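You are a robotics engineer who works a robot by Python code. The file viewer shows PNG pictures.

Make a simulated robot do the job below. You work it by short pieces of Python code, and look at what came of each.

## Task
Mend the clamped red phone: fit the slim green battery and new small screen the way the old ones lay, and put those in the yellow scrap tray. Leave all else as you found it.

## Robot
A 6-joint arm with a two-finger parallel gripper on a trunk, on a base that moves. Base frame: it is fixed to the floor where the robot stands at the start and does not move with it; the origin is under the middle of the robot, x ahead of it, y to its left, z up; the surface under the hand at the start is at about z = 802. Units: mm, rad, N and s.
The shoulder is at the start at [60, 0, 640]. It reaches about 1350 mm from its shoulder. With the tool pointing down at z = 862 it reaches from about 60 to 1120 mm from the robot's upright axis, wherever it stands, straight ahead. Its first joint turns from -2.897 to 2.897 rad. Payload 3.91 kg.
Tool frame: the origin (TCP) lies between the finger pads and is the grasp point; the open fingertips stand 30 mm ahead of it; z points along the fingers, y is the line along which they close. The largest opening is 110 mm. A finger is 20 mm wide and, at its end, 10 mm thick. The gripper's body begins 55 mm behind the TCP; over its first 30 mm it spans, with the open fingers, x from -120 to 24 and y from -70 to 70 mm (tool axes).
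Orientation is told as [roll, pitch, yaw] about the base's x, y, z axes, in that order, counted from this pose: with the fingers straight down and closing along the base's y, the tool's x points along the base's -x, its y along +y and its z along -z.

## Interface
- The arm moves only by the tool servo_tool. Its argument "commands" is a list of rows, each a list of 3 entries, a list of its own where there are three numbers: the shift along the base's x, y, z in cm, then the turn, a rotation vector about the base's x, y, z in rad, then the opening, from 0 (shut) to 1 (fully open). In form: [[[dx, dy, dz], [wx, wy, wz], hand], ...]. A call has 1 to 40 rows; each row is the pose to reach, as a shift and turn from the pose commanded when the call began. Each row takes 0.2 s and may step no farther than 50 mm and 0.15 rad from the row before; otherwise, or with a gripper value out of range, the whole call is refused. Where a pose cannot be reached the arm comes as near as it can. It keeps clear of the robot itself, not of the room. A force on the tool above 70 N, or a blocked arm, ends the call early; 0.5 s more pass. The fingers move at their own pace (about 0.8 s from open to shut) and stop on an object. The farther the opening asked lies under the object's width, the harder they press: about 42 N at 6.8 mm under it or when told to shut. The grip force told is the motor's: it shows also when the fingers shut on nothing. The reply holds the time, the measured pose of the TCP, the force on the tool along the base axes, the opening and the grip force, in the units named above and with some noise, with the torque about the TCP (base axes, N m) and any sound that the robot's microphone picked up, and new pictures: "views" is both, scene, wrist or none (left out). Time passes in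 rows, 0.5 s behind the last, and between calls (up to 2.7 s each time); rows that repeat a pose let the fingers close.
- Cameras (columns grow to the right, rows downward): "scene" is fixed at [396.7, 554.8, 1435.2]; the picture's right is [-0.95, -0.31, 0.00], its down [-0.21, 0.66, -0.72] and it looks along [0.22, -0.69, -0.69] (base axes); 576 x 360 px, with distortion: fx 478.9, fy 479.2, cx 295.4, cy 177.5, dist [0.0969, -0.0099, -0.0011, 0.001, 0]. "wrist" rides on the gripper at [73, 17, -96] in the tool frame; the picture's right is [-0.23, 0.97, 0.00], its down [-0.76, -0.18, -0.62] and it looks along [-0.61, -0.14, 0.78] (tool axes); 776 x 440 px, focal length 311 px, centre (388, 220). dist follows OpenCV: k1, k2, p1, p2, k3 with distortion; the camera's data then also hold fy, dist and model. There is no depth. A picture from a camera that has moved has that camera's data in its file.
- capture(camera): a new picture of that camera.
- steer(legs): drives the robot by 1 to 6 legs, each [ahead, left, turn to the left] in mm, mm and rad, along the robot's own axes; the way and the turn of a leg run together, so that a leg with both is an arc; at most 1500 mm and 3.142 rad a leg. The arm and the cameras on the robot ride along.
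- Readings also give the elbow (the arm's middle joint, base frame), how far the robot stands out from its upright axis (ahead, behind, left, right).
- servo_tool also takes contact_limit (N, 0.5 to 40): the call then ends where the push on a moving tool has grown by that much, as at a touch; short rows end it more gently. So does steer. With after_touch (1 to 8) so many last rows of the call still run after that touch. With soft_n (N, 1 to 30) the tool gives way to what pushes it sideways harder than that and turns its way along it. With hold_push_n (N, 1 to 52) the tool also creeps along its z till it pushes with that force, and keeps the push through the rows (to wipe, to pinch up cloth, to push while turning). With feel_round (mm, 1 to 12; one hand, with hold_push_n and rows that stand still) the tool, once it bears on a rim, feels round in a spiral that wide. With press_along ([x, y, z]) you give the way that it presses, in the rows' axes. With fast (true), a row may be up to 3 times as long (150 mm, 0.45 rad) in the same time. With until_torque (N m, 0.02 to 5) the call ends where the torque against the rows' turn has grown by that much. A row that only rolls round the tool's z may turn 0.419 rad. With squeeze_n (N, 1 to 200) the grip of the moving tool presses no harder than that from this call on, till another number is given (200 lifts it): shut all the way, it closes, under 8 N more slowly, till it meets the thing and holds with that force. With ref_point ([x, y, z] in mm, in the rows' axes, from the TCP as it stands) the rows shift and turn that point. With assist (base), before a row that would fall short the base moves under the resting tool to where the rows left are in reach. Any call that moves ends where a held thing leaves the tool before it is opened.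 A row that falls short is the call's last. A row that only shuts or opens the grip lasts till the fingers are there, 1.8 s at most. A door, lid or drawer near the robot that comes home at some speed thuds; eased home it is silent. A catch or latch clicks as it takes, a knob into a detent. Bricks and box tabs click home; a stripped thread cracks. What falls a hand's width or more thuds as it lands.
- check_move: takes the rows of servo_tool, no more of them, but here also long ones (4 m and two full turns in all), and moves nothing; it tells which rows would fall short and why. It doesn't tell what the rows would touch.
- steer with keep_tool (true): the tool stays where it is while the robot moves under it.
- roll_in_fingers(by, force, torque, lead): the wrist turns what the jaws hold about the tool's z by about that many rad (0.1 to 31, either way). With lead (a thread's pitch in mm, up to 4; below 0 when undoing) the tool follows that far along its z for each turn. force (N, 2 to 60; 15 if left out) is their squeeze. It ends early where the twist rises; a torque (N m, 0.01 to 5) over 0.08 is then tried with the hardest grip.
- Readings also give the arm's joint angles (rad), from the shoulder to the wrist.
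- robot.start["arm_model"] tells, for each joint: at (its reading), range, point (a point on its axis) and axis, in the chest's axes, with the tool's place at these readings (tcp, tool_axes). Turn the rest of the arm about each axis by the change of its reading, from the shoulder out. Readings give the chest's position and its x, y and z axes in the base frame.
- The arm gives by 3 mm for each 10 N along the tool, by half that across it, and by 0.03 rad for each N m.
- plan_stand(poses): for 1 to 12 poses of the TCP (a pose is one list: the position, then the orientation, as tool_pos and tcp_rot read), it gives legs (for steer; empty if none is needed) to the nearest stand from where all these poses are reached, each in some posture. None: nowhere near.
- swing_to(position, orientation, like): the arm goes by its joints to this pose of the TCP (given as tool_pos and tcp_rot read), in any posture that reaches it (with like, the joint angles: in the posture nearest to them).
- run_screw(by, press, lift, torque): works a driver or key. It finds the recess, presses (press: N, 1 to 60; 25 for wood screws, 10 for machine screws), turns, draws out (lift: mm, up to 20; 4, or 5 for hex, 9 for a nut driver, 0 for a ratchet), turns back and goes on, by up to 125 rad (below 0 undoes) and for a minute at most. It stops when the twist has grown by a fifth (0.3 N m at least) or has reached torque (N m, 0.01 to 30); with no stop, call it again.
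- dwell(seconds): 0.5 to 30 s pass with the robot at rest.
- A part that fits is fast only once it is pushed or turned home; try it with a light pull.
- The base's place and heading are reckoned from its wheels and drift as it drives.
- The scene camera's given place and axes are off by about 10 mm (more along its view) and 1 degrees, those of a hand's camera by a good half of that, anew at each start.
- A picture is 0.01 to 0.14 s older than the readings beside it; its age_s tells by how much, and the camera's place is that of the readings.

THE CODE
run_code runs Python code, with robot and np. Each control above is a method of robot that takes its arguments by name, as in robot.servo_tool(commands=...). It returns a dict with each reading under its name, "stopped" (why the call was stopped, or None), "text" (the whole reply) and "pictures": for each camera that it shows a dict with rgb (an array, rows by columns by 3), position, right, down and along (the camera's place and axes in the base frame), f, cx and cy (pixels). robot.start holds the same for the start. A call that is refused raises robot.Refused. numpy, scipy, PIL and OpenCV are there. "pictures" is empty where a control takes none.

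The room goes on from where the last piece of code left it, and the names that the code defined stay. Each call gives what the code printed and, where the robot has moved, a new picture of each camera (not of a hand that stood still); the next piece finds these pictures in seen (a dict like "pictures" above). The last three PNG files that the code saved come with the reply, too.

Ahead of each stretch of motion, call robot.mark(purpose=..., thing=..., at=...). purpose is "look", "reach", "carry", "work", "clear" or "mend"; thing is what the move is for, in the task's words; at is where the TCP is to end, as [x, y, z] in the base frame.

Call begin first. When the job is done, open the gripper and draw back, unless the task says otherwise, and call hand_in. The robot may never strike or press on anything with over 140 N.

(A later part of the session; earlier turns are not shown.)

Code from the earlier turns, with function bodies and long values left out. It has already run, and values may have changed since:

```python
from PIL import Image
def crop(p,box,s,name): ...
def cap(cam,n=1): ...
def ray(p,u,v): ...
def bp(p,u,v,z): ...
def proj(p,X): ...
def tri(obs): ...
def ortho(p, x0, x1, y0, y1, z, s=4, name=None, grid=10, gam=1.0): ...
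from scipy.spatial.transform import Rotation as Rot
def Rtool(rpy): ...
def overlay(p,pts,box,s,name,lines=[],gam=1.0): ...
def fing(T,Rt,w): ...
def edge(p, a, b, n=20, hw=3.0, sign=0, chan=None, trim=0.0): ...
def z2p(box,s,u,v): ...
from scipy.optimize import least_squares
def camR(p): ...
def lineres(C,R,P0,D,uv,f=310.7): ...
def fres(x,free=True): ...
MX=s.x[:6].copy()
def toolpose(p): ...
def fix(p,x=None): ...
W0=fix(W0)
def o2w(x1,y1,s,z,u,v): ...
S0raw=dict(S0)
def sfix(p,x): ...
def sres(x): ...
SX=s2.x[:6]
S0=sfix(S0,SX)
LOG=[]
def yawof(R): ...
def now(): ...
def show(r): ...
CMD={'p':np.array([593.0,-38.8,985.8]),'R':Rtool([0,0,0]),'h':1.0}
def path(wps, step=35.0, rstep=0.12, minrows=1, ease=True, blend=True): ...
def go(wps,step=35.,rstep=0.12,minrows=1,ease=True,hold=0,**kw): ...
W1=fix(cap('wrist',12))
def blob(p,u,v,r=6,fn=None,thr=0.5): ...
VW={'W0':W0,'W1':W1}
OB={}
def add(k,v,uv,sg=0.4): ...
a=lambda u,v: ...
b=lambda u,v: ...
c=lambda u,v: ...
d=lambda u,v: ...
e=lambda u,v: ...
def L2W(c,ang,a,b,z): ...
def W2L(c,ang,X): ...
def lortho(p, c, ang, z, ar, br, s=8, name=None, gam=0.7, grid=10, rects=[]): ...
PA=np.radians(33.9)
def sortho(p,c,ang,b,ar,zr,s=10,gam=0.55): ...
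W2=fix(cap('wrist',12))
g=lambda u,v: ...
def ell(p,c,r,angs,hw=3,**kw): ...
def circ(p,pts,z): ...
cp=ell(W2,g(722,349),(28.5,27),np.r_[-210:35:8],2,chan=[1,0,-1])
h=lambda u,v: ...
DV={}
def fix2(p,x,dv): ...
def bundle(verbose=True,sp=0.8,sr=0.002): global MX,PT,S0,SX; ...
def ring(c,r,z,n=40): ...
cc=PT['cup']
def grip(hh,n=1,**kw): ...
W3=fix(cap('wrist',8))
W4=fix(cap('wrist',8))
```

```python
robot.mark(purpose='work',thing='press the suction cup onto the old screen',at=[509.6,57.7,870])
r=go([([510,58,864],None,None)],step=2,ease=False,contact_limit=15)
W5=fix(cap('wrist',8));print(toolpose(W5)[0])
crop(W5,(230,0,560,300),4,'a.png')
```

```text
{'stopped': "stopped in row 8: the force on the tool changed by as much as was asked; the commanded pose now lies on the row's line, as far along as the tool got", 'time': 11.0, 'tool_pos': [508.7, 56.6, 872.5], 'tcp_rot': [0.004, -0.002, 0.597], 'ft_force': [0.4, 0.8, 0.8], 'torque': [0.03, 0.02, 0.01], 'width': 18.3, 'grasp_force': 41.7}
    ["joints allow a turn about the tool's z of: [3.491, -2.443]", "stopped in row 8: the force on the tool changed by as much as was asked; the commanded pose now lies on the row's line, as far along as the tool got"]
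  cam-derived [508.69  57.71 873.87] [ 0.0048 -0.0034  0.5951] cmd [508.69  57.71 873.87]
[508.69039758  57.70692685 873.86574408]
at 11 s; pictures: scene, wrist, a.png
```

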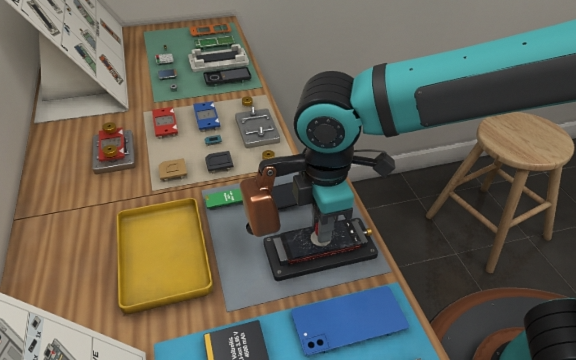

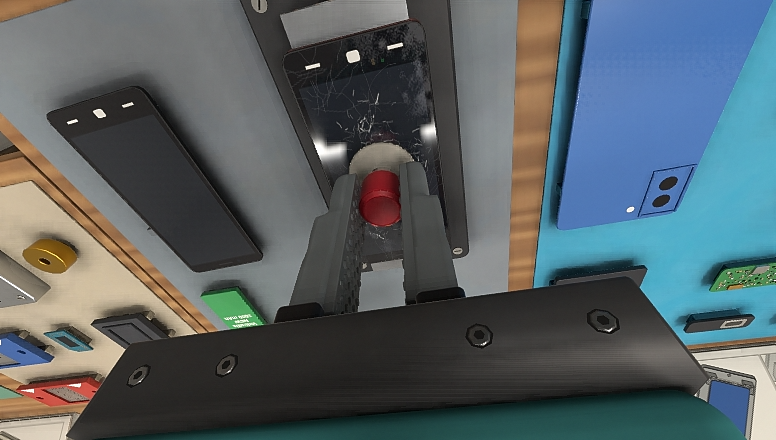

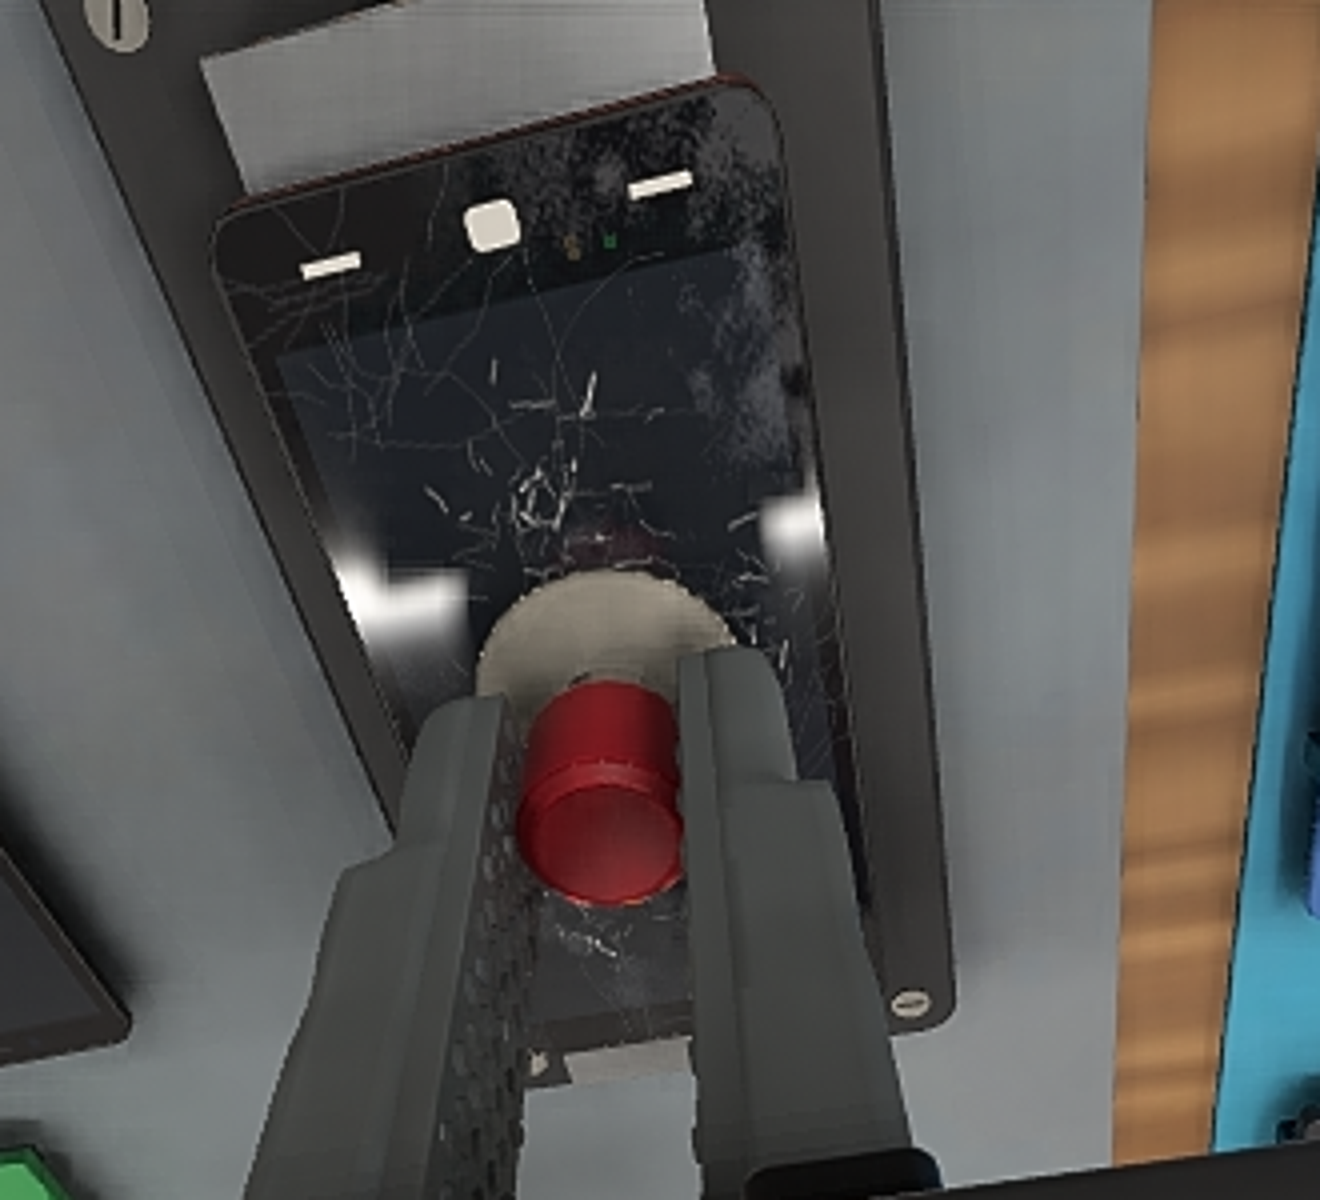

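```python
CMD['p']=np.array([510,58,873.])
robot.mark(purpose='work',thing='pull the old screen off with the suction cup',at=[510,58,890])
r=go([([510,58,877],None,None)],step=2,ease=False)
W6=fix(cap('wrist',8))
crop(W6,(230,0,560,300),4,'a.png')
```

```text
{'stopped': None, 'time': 11.7, 'tool_pos': [508.3, 56.6, 877.5], 'tcp_rot': [0.003, -0.002, 0.597], 'ft_force': [-0.1, 0.2, -0.6], 'torque': [0.0, 0.05, 0.01], 'width': 18.3, 'grasp_force': 41.9}
    ["joints allow a turn about the tool's z of: [3.491, -2.443]", 'heard: pop']
  cam-derived [508.1   58.09 876.52] [ 0.0055 -0.0015  0.5955] cmd [510.  58. 877.]
at 12 s; pictures: scene, wrist, a.png
```

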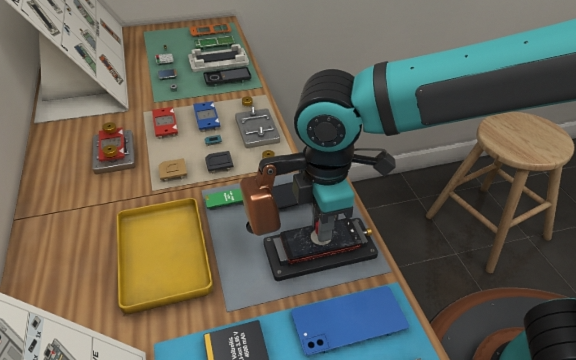

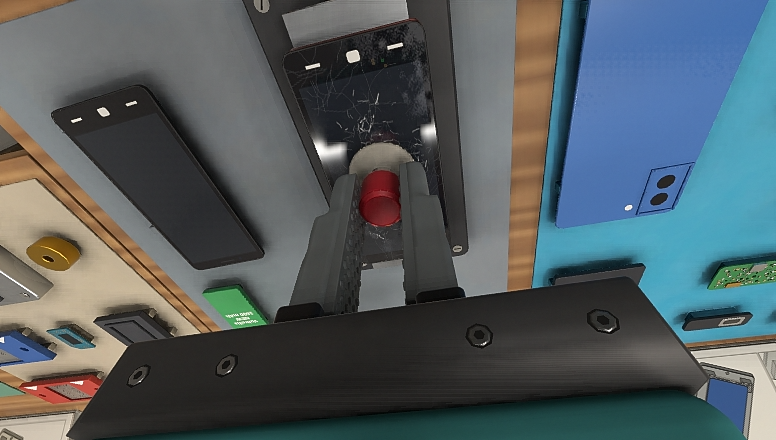

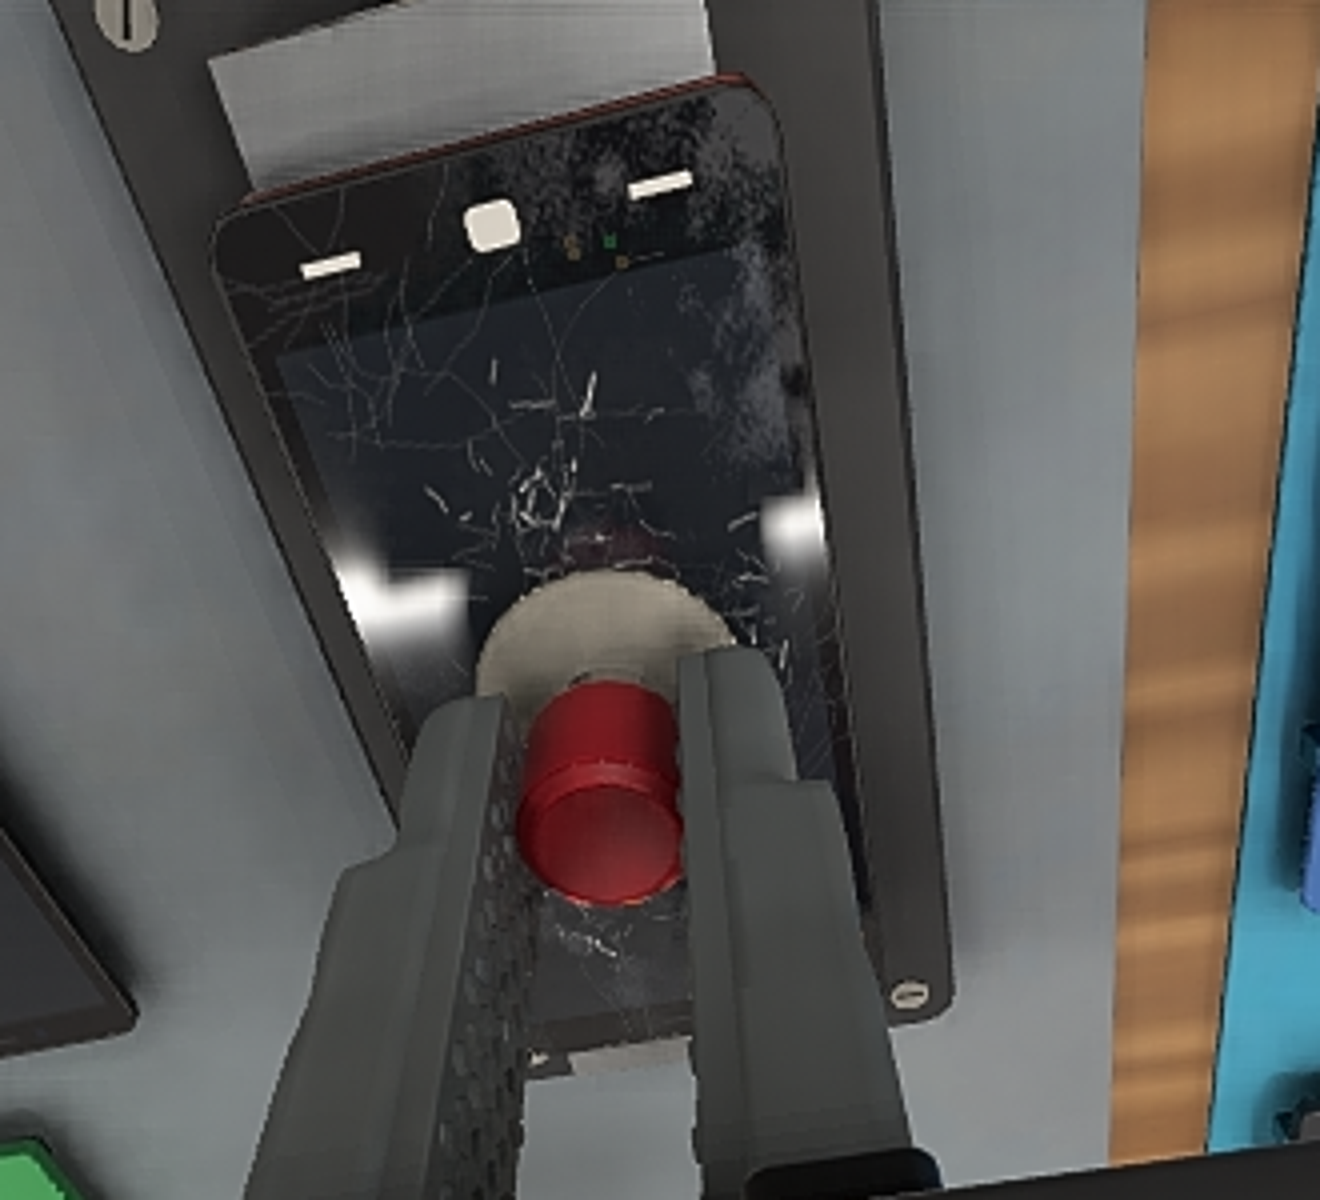

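```python
TC=np.array([755.,140]);TA=np.radians(33)
i1=lortho(S0,TC,TA,820,(-90,90),(-120,120),4,None,1.0,20);i2=lortho(W2,TC,TA,820,(-90,90),(-120,120),4,None,1.0,20);i3=lortho(W0,TC,TA,820,(-90,90),(-120,120),4,None,1.0,20)
Image.fromarray(np.hstack([i1,i2,i3])).save('a.png')
```

```text
at 12 s; pictures: none, as the robot has not moved
```

View /workdir/runs/start0/a.png

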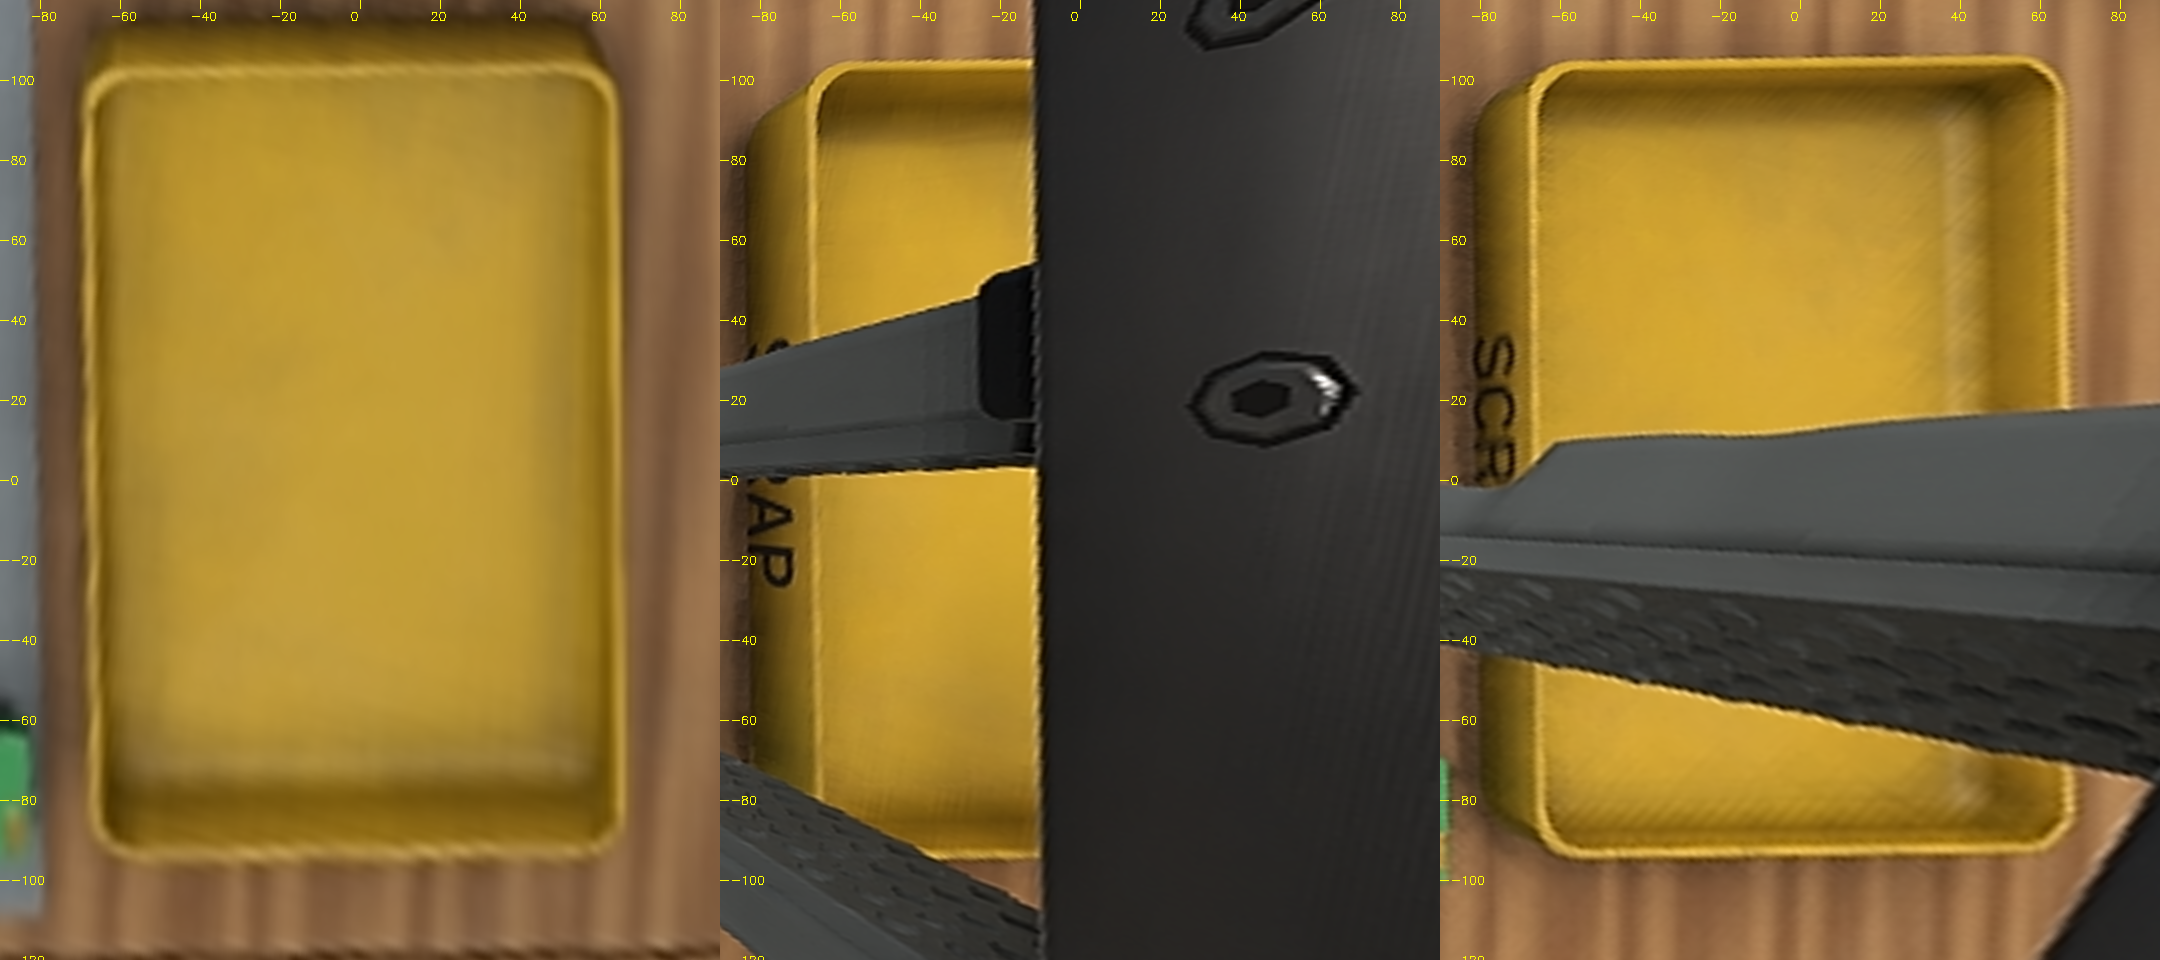

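```python
tp=L2W(TC,TA,21,20,0)[:2];YT=np.radians(33.6-90)
robot.mark(purpose='carry',thing='old screen to the yellow scrap tray',at=[tp[0],tp[1],850])
r=go([([510,58,893],None,None),([535,69,908],[0,0.003,PA-0.1],None),([740,159,900],[0,0,YT+0.05],None),([tp[0],tp[1],880],[0,0,YT],None),([tp[0],tp[1],860],None,None)],step=28,rstep=0.11)
W7=fix(cap('wrist',4));S7=sfix(cap('scene',12),SX)
crop(S7,(250,200,390,290),10,'a.png')
```

```text
{'stopped': None, 'time': 16.6, 'tool_pos': [759.5, 168.5, 858.3], 'tcp_rot': [0.004, -0.005, -0.982], 'ft_force': [-0.1, -0.6, -0.2], 'torque': [0.02, -0.01, 0.05], 'width': 18.3, 'grasp_force': 42.6}
    ["joints allow a turn about the tool's z of: [1.745, -4.189]"]
  cam-derived [758.7  166.65 858.62] [ 0.0042 -0.008  -0.9815] cmd [761.72 168.21 860.  ]
at 17 s; pictures: scene, wrist, a.png
```

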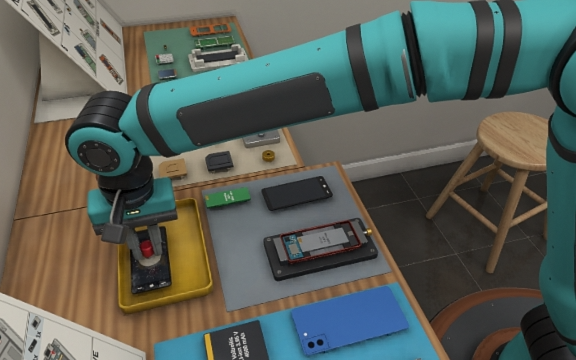

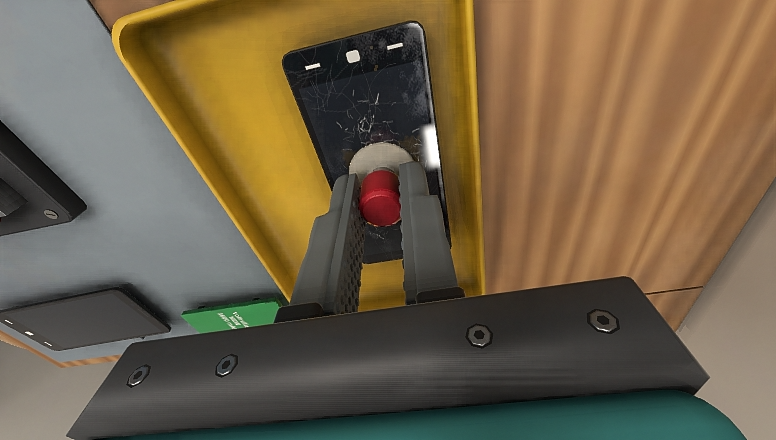

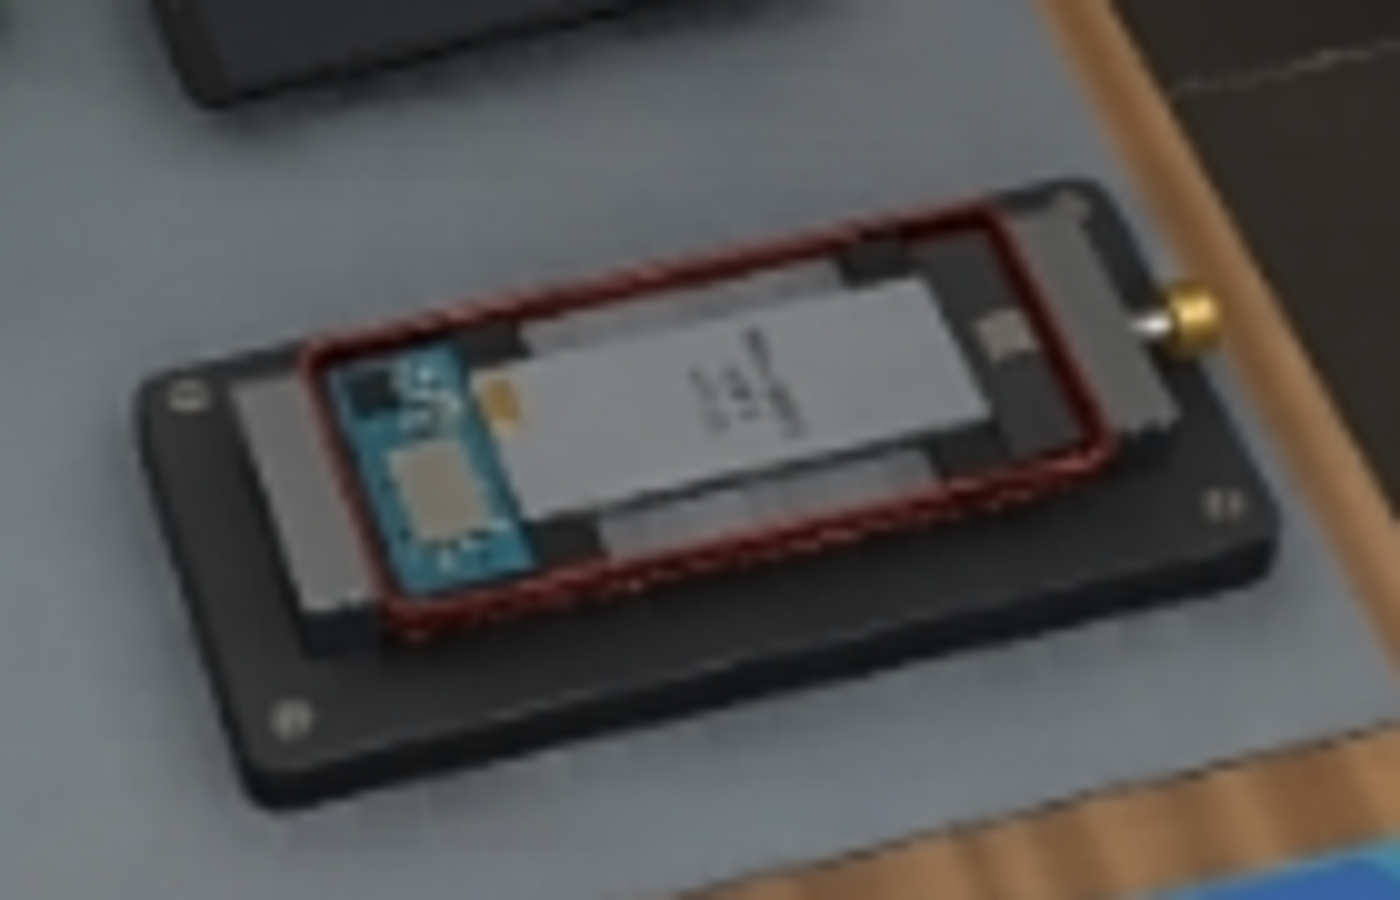

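```python
p0=CMD['p'].copy()
r=go([([p0[0],p0[1],842],None,None)],step=3,ease=False,contact_limit=4)
W8=fix(cap('wrist',4))
crop(W8,(230,0,560,300),4,'a.png')
```

```text
{'stopped': "stopped in row 6: the force on the tool changed by as much as was asked; the commanded pose now lies on the row's line, as far along as the tool got", 'time': 18.3, 'tool_pos': [760.2, 168.3, 848.1], 'tcp_rot': [0.005, -0.004, -0.98], 'ft_force': [0.1, -0.6, 1.0], 'torque': [-0.04, -0.05, -0.05], 'width': 18.3, 'grasp_force': 41.7}
    ["joints allow a turn about the tool's z of: [1.745, -4.189]", "stopped in row 6: the force on the tool changed by as much as was asked; the commanded pose now lies on the row's line, as far along as the tool got"]
  cam-derived [759.45 167.11 848.96] [ 0.0033 -0.007  -0.9804] cmd [759.45 167.11 848.96]
at 18 s; pictures: scene, wrist, a.png
```

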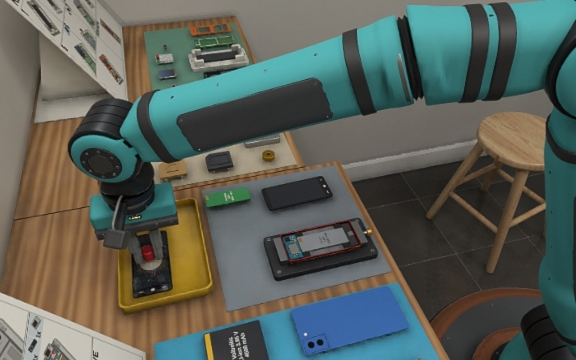

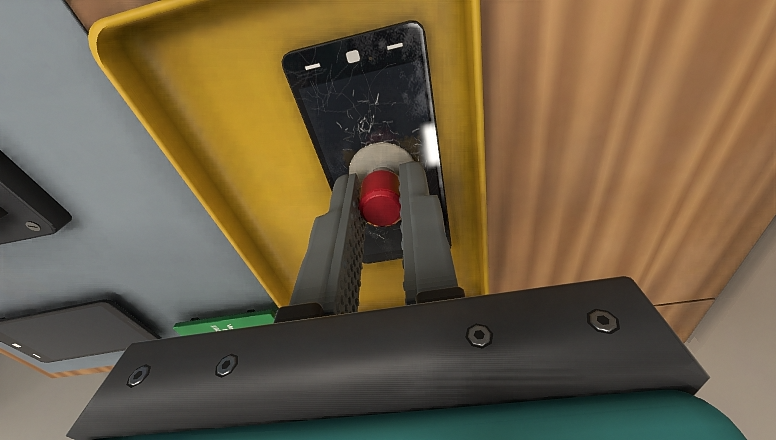

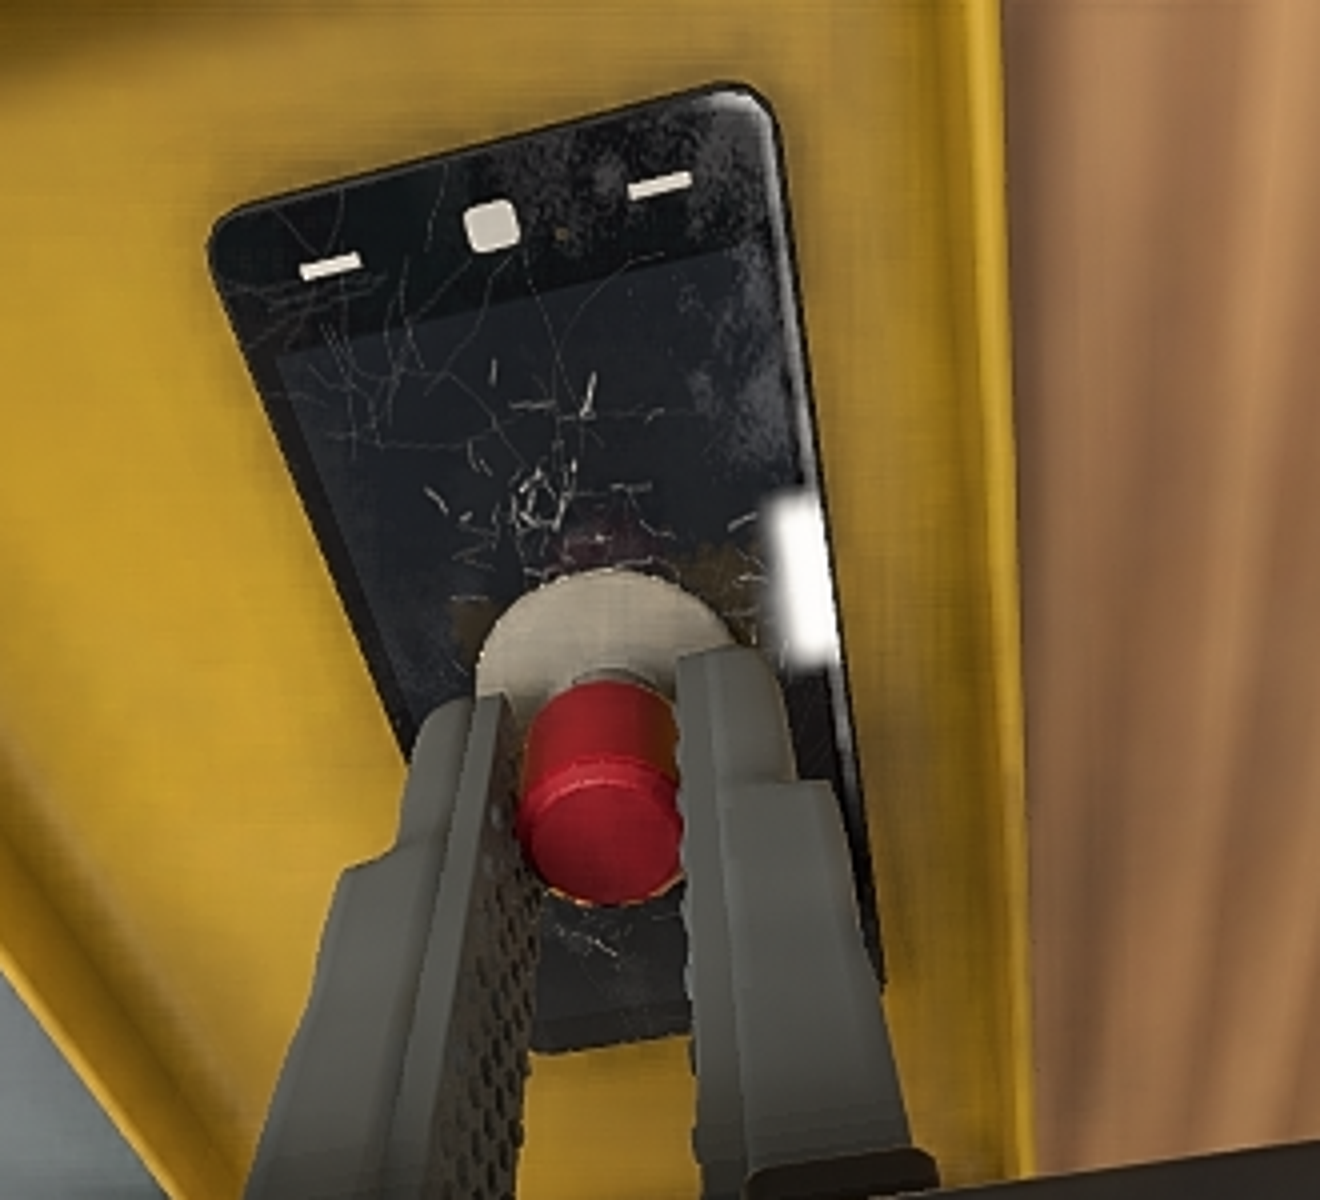

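```python
CMD['p']=np.array([761.72,168.21,849.0])
def send(poses,hh=None,**kw):
    rows=[[list((p-CMD['p'])/10),list(Rot.from_matrix(R@CMD['R'].T).as_rotvec()),CMD['h'] if hh is None else hh] for p,R in poses]
    r=robot.servo_tool(commands=rows,**kw);show(r);LOG.append({k:v for k,v in r.items() if k!='pictures'})
    if r['stopped']: CMD.update(p=np.array(r['tool_pos']),R=Rtool(r['tcp_rot']))
    else: CMD.update(p=poses[-1][0],R=poses[-1][1])
    return r
PEEL={'p':CMD['p'].copy(),'R':CMD['R'].copy()}
def peelpose(th,piv=(0,-16.7,42),ax=(-1,0,0),base=PEEL):
    P=base['p']+base['R']@np.array(piv,float);dR=Rot.from_rotvec(base['R']@np.array(ax,float)*th).as_matrix()
    return P+dR@(base['p']-P),dR@base['R']
print(peelpose(0.2)[0]-PEEL['p'],peelpose(0.2)[1][:,2])
robot.mark(purpose='work',thing='peel the suction cup off the old screen',at=list(peelpose(0.25)[0]))
r=send([peelpose(t) for t in np.linspace(0.05,0.25,5)],contact_limit=20)
W9=fix(cap('wrist',4))
crop(W9,(230,0,560,300),4,'a.png')
```

```text
[-7.22725764 -4.8017785   2.48057409] [ 0.16547591  0.10994193 -0.98006658]
{'stopped': None, 'time': 19.8, 'tool_pos': [750.5, 161.5, 853.5], 'tcp_rot': [0.247, -0.001, -0.986], 'ft_force': [0.1, -0.2, 5.2], 'torque': [-0.09, 0.08, 0.01], 'width': 18.3, 'grasp_force': 42.0}
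    ["joints allow a turn about the tool's z of: [1.745, -4.014]"]
at 20 s; pictures: scene, wrist, a.png
```

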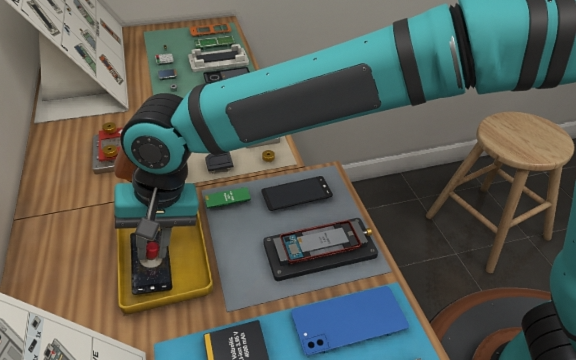

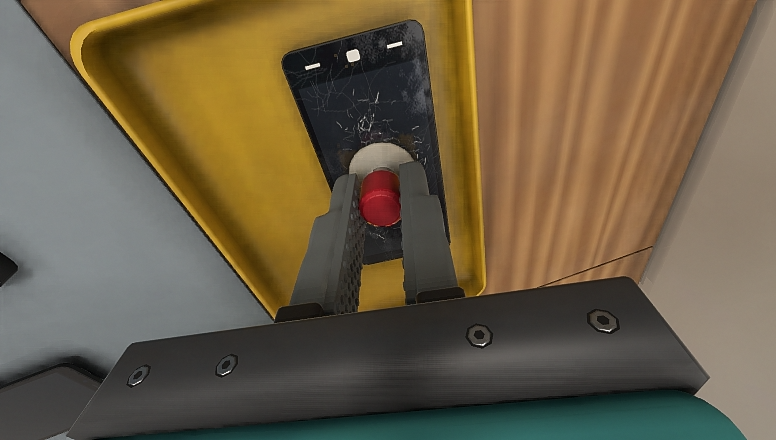

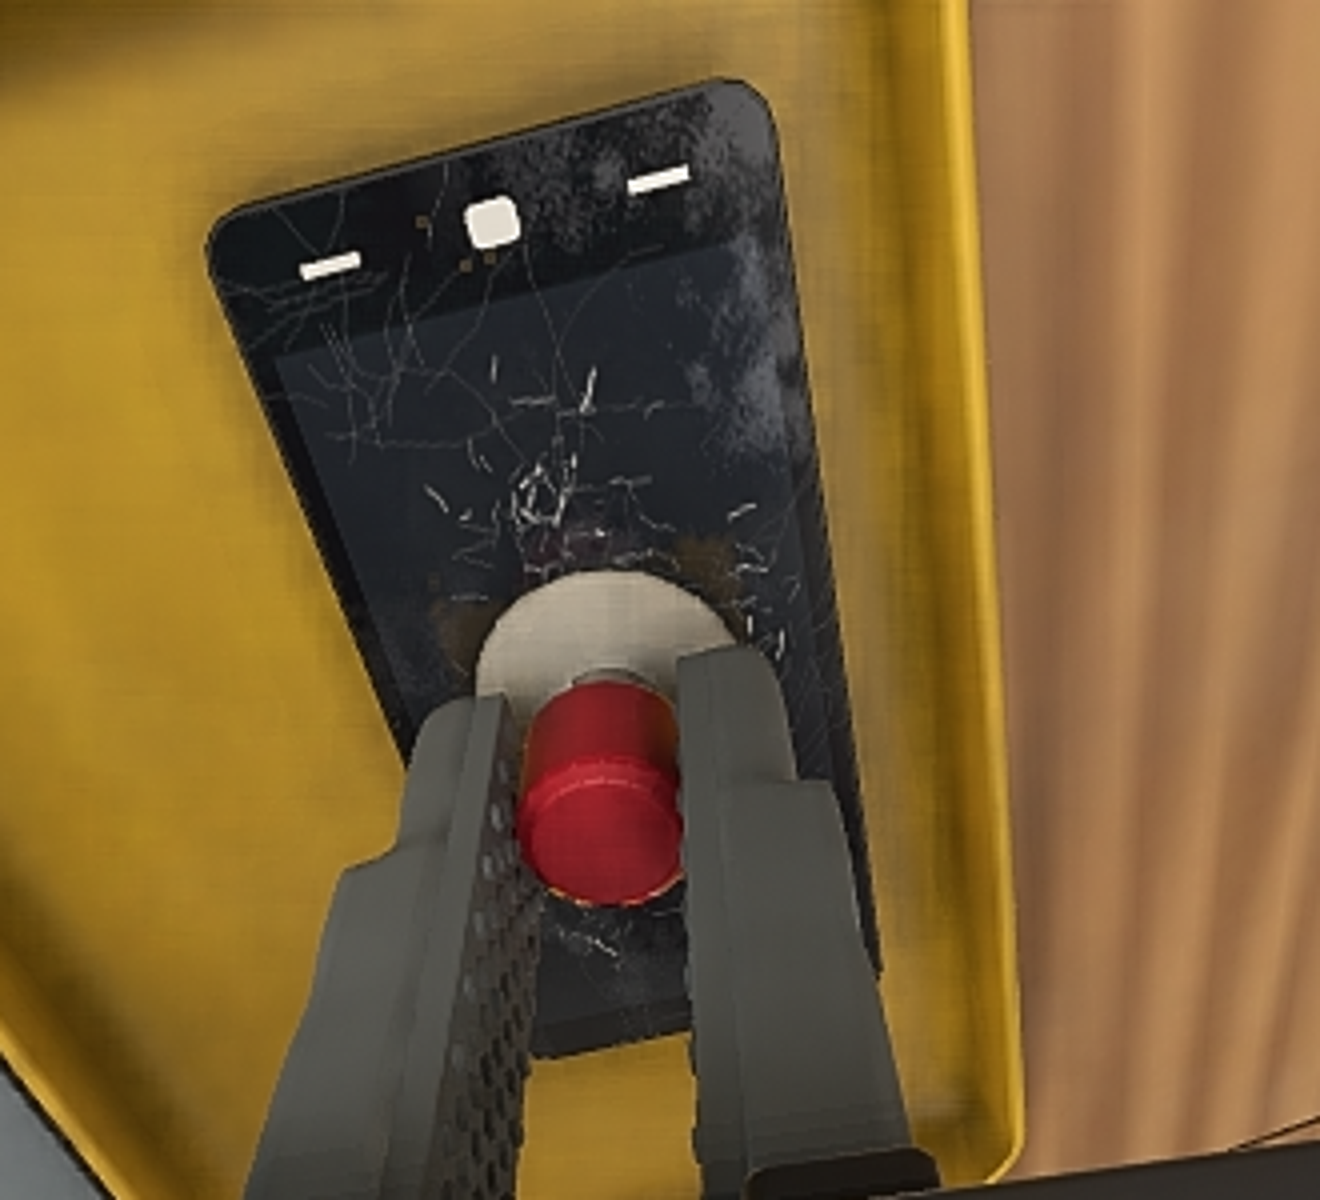

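```python
p0=CMD['p'].copy();Rr=CMD['R'].copy()
r=send([(p0+[0,0,-d],Rr) for d in(1,2,3,4)],contact_limit=18)
W9=fix(cap('wrist',4))
crop(W9,(230,0,560,300),4,'a.png')
```

```text
{'stopped': None, 'time': 21.0, 'tool_pos': [750.4, 161.9, 851.0], 'tcp_rot': [0.254, -0.002, -0.986], 'ft_force': [0.2, 0.6, 9.2], 'torque': [-0.03, -0.02, -0.01], 'width': 18.3, 'grasp_force': 42.2}
    ["joints allow a turn about the tool's z of: [1.745, -4.014]"]
at 21 s; pictures: scene, wrist, a.png
```

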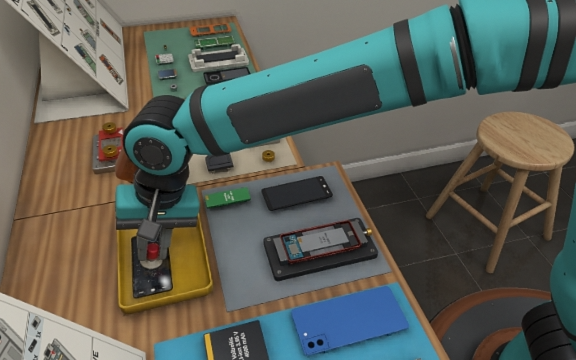

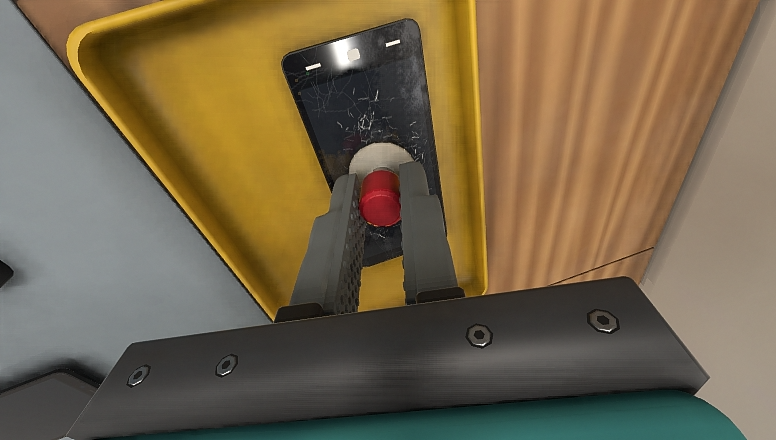

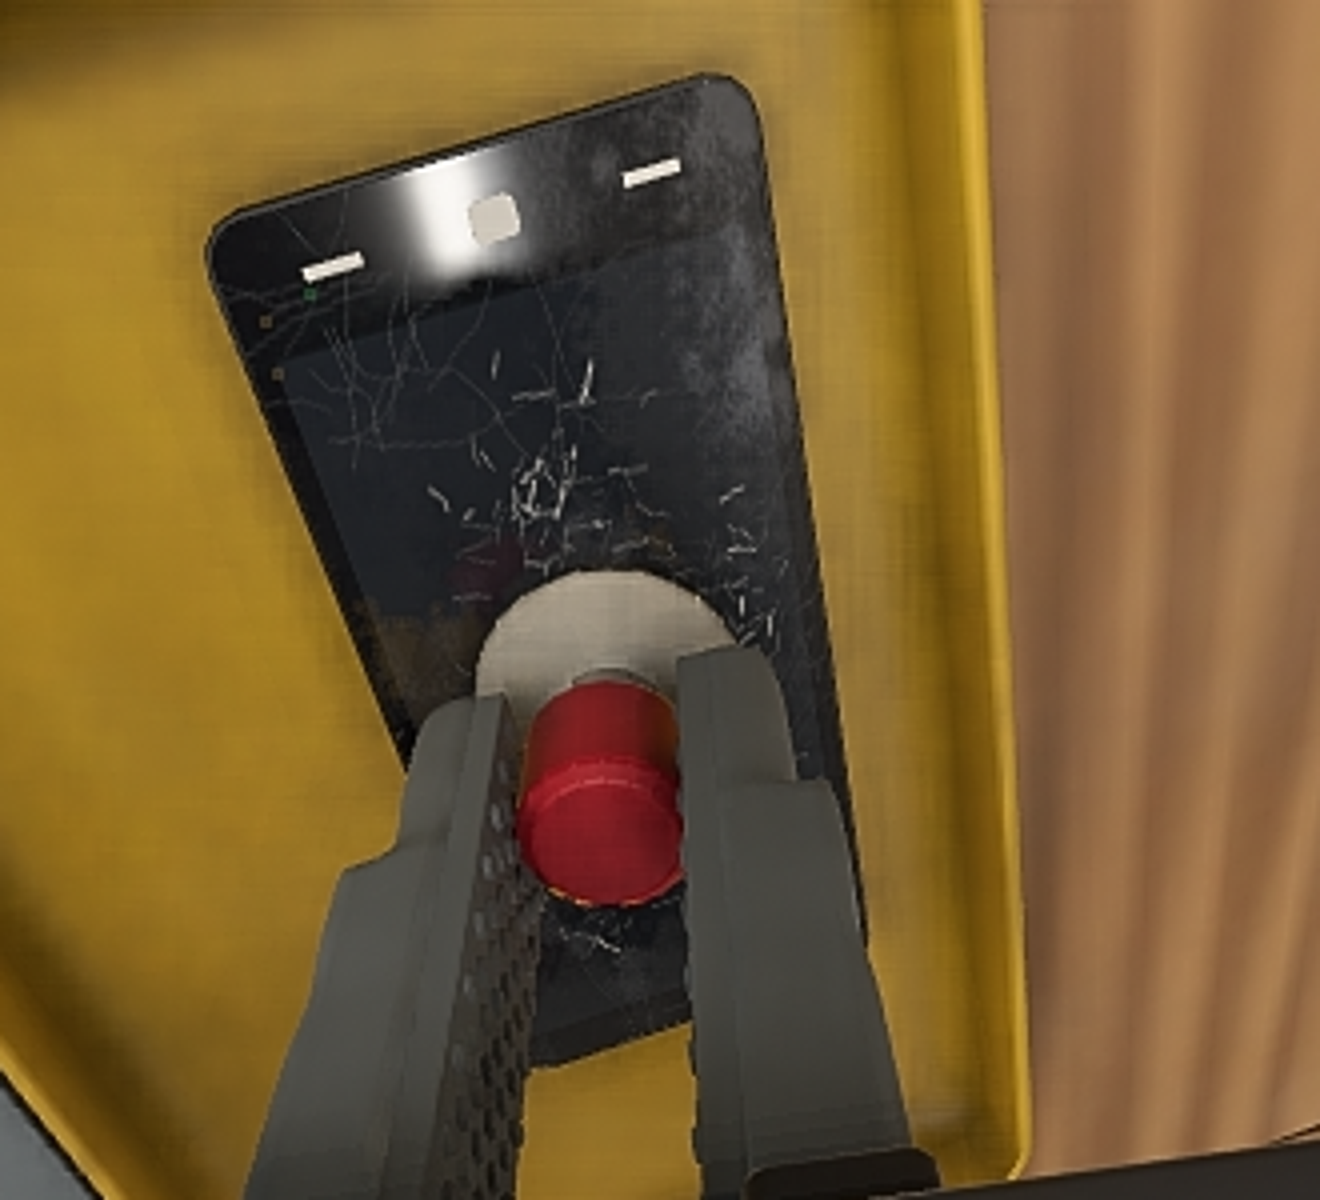

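```python
PC=np.array([509.7,57.7])
S9=sfix(cap('scene',24),SX)
lortho(S9,PC,PA,827,(-85,85),(-45,45),8,'a.png',0.7)
BA=np.radians(33);BC=np.array([700.,0])
i1=lortho(W3,BC,BA,811.5,(-55,55),(-30,30),10,None,0.8);i2=lortho(W0,BC,BA,811.5,(-55,55),(-30,30),10,None,0.8)
Image.fromarray(np.vstack([i1,i2])).save('b.png')
print(robot.dwell.__doc__)
```

```text
None
at 21 s; pictures: a.png, b.png
```

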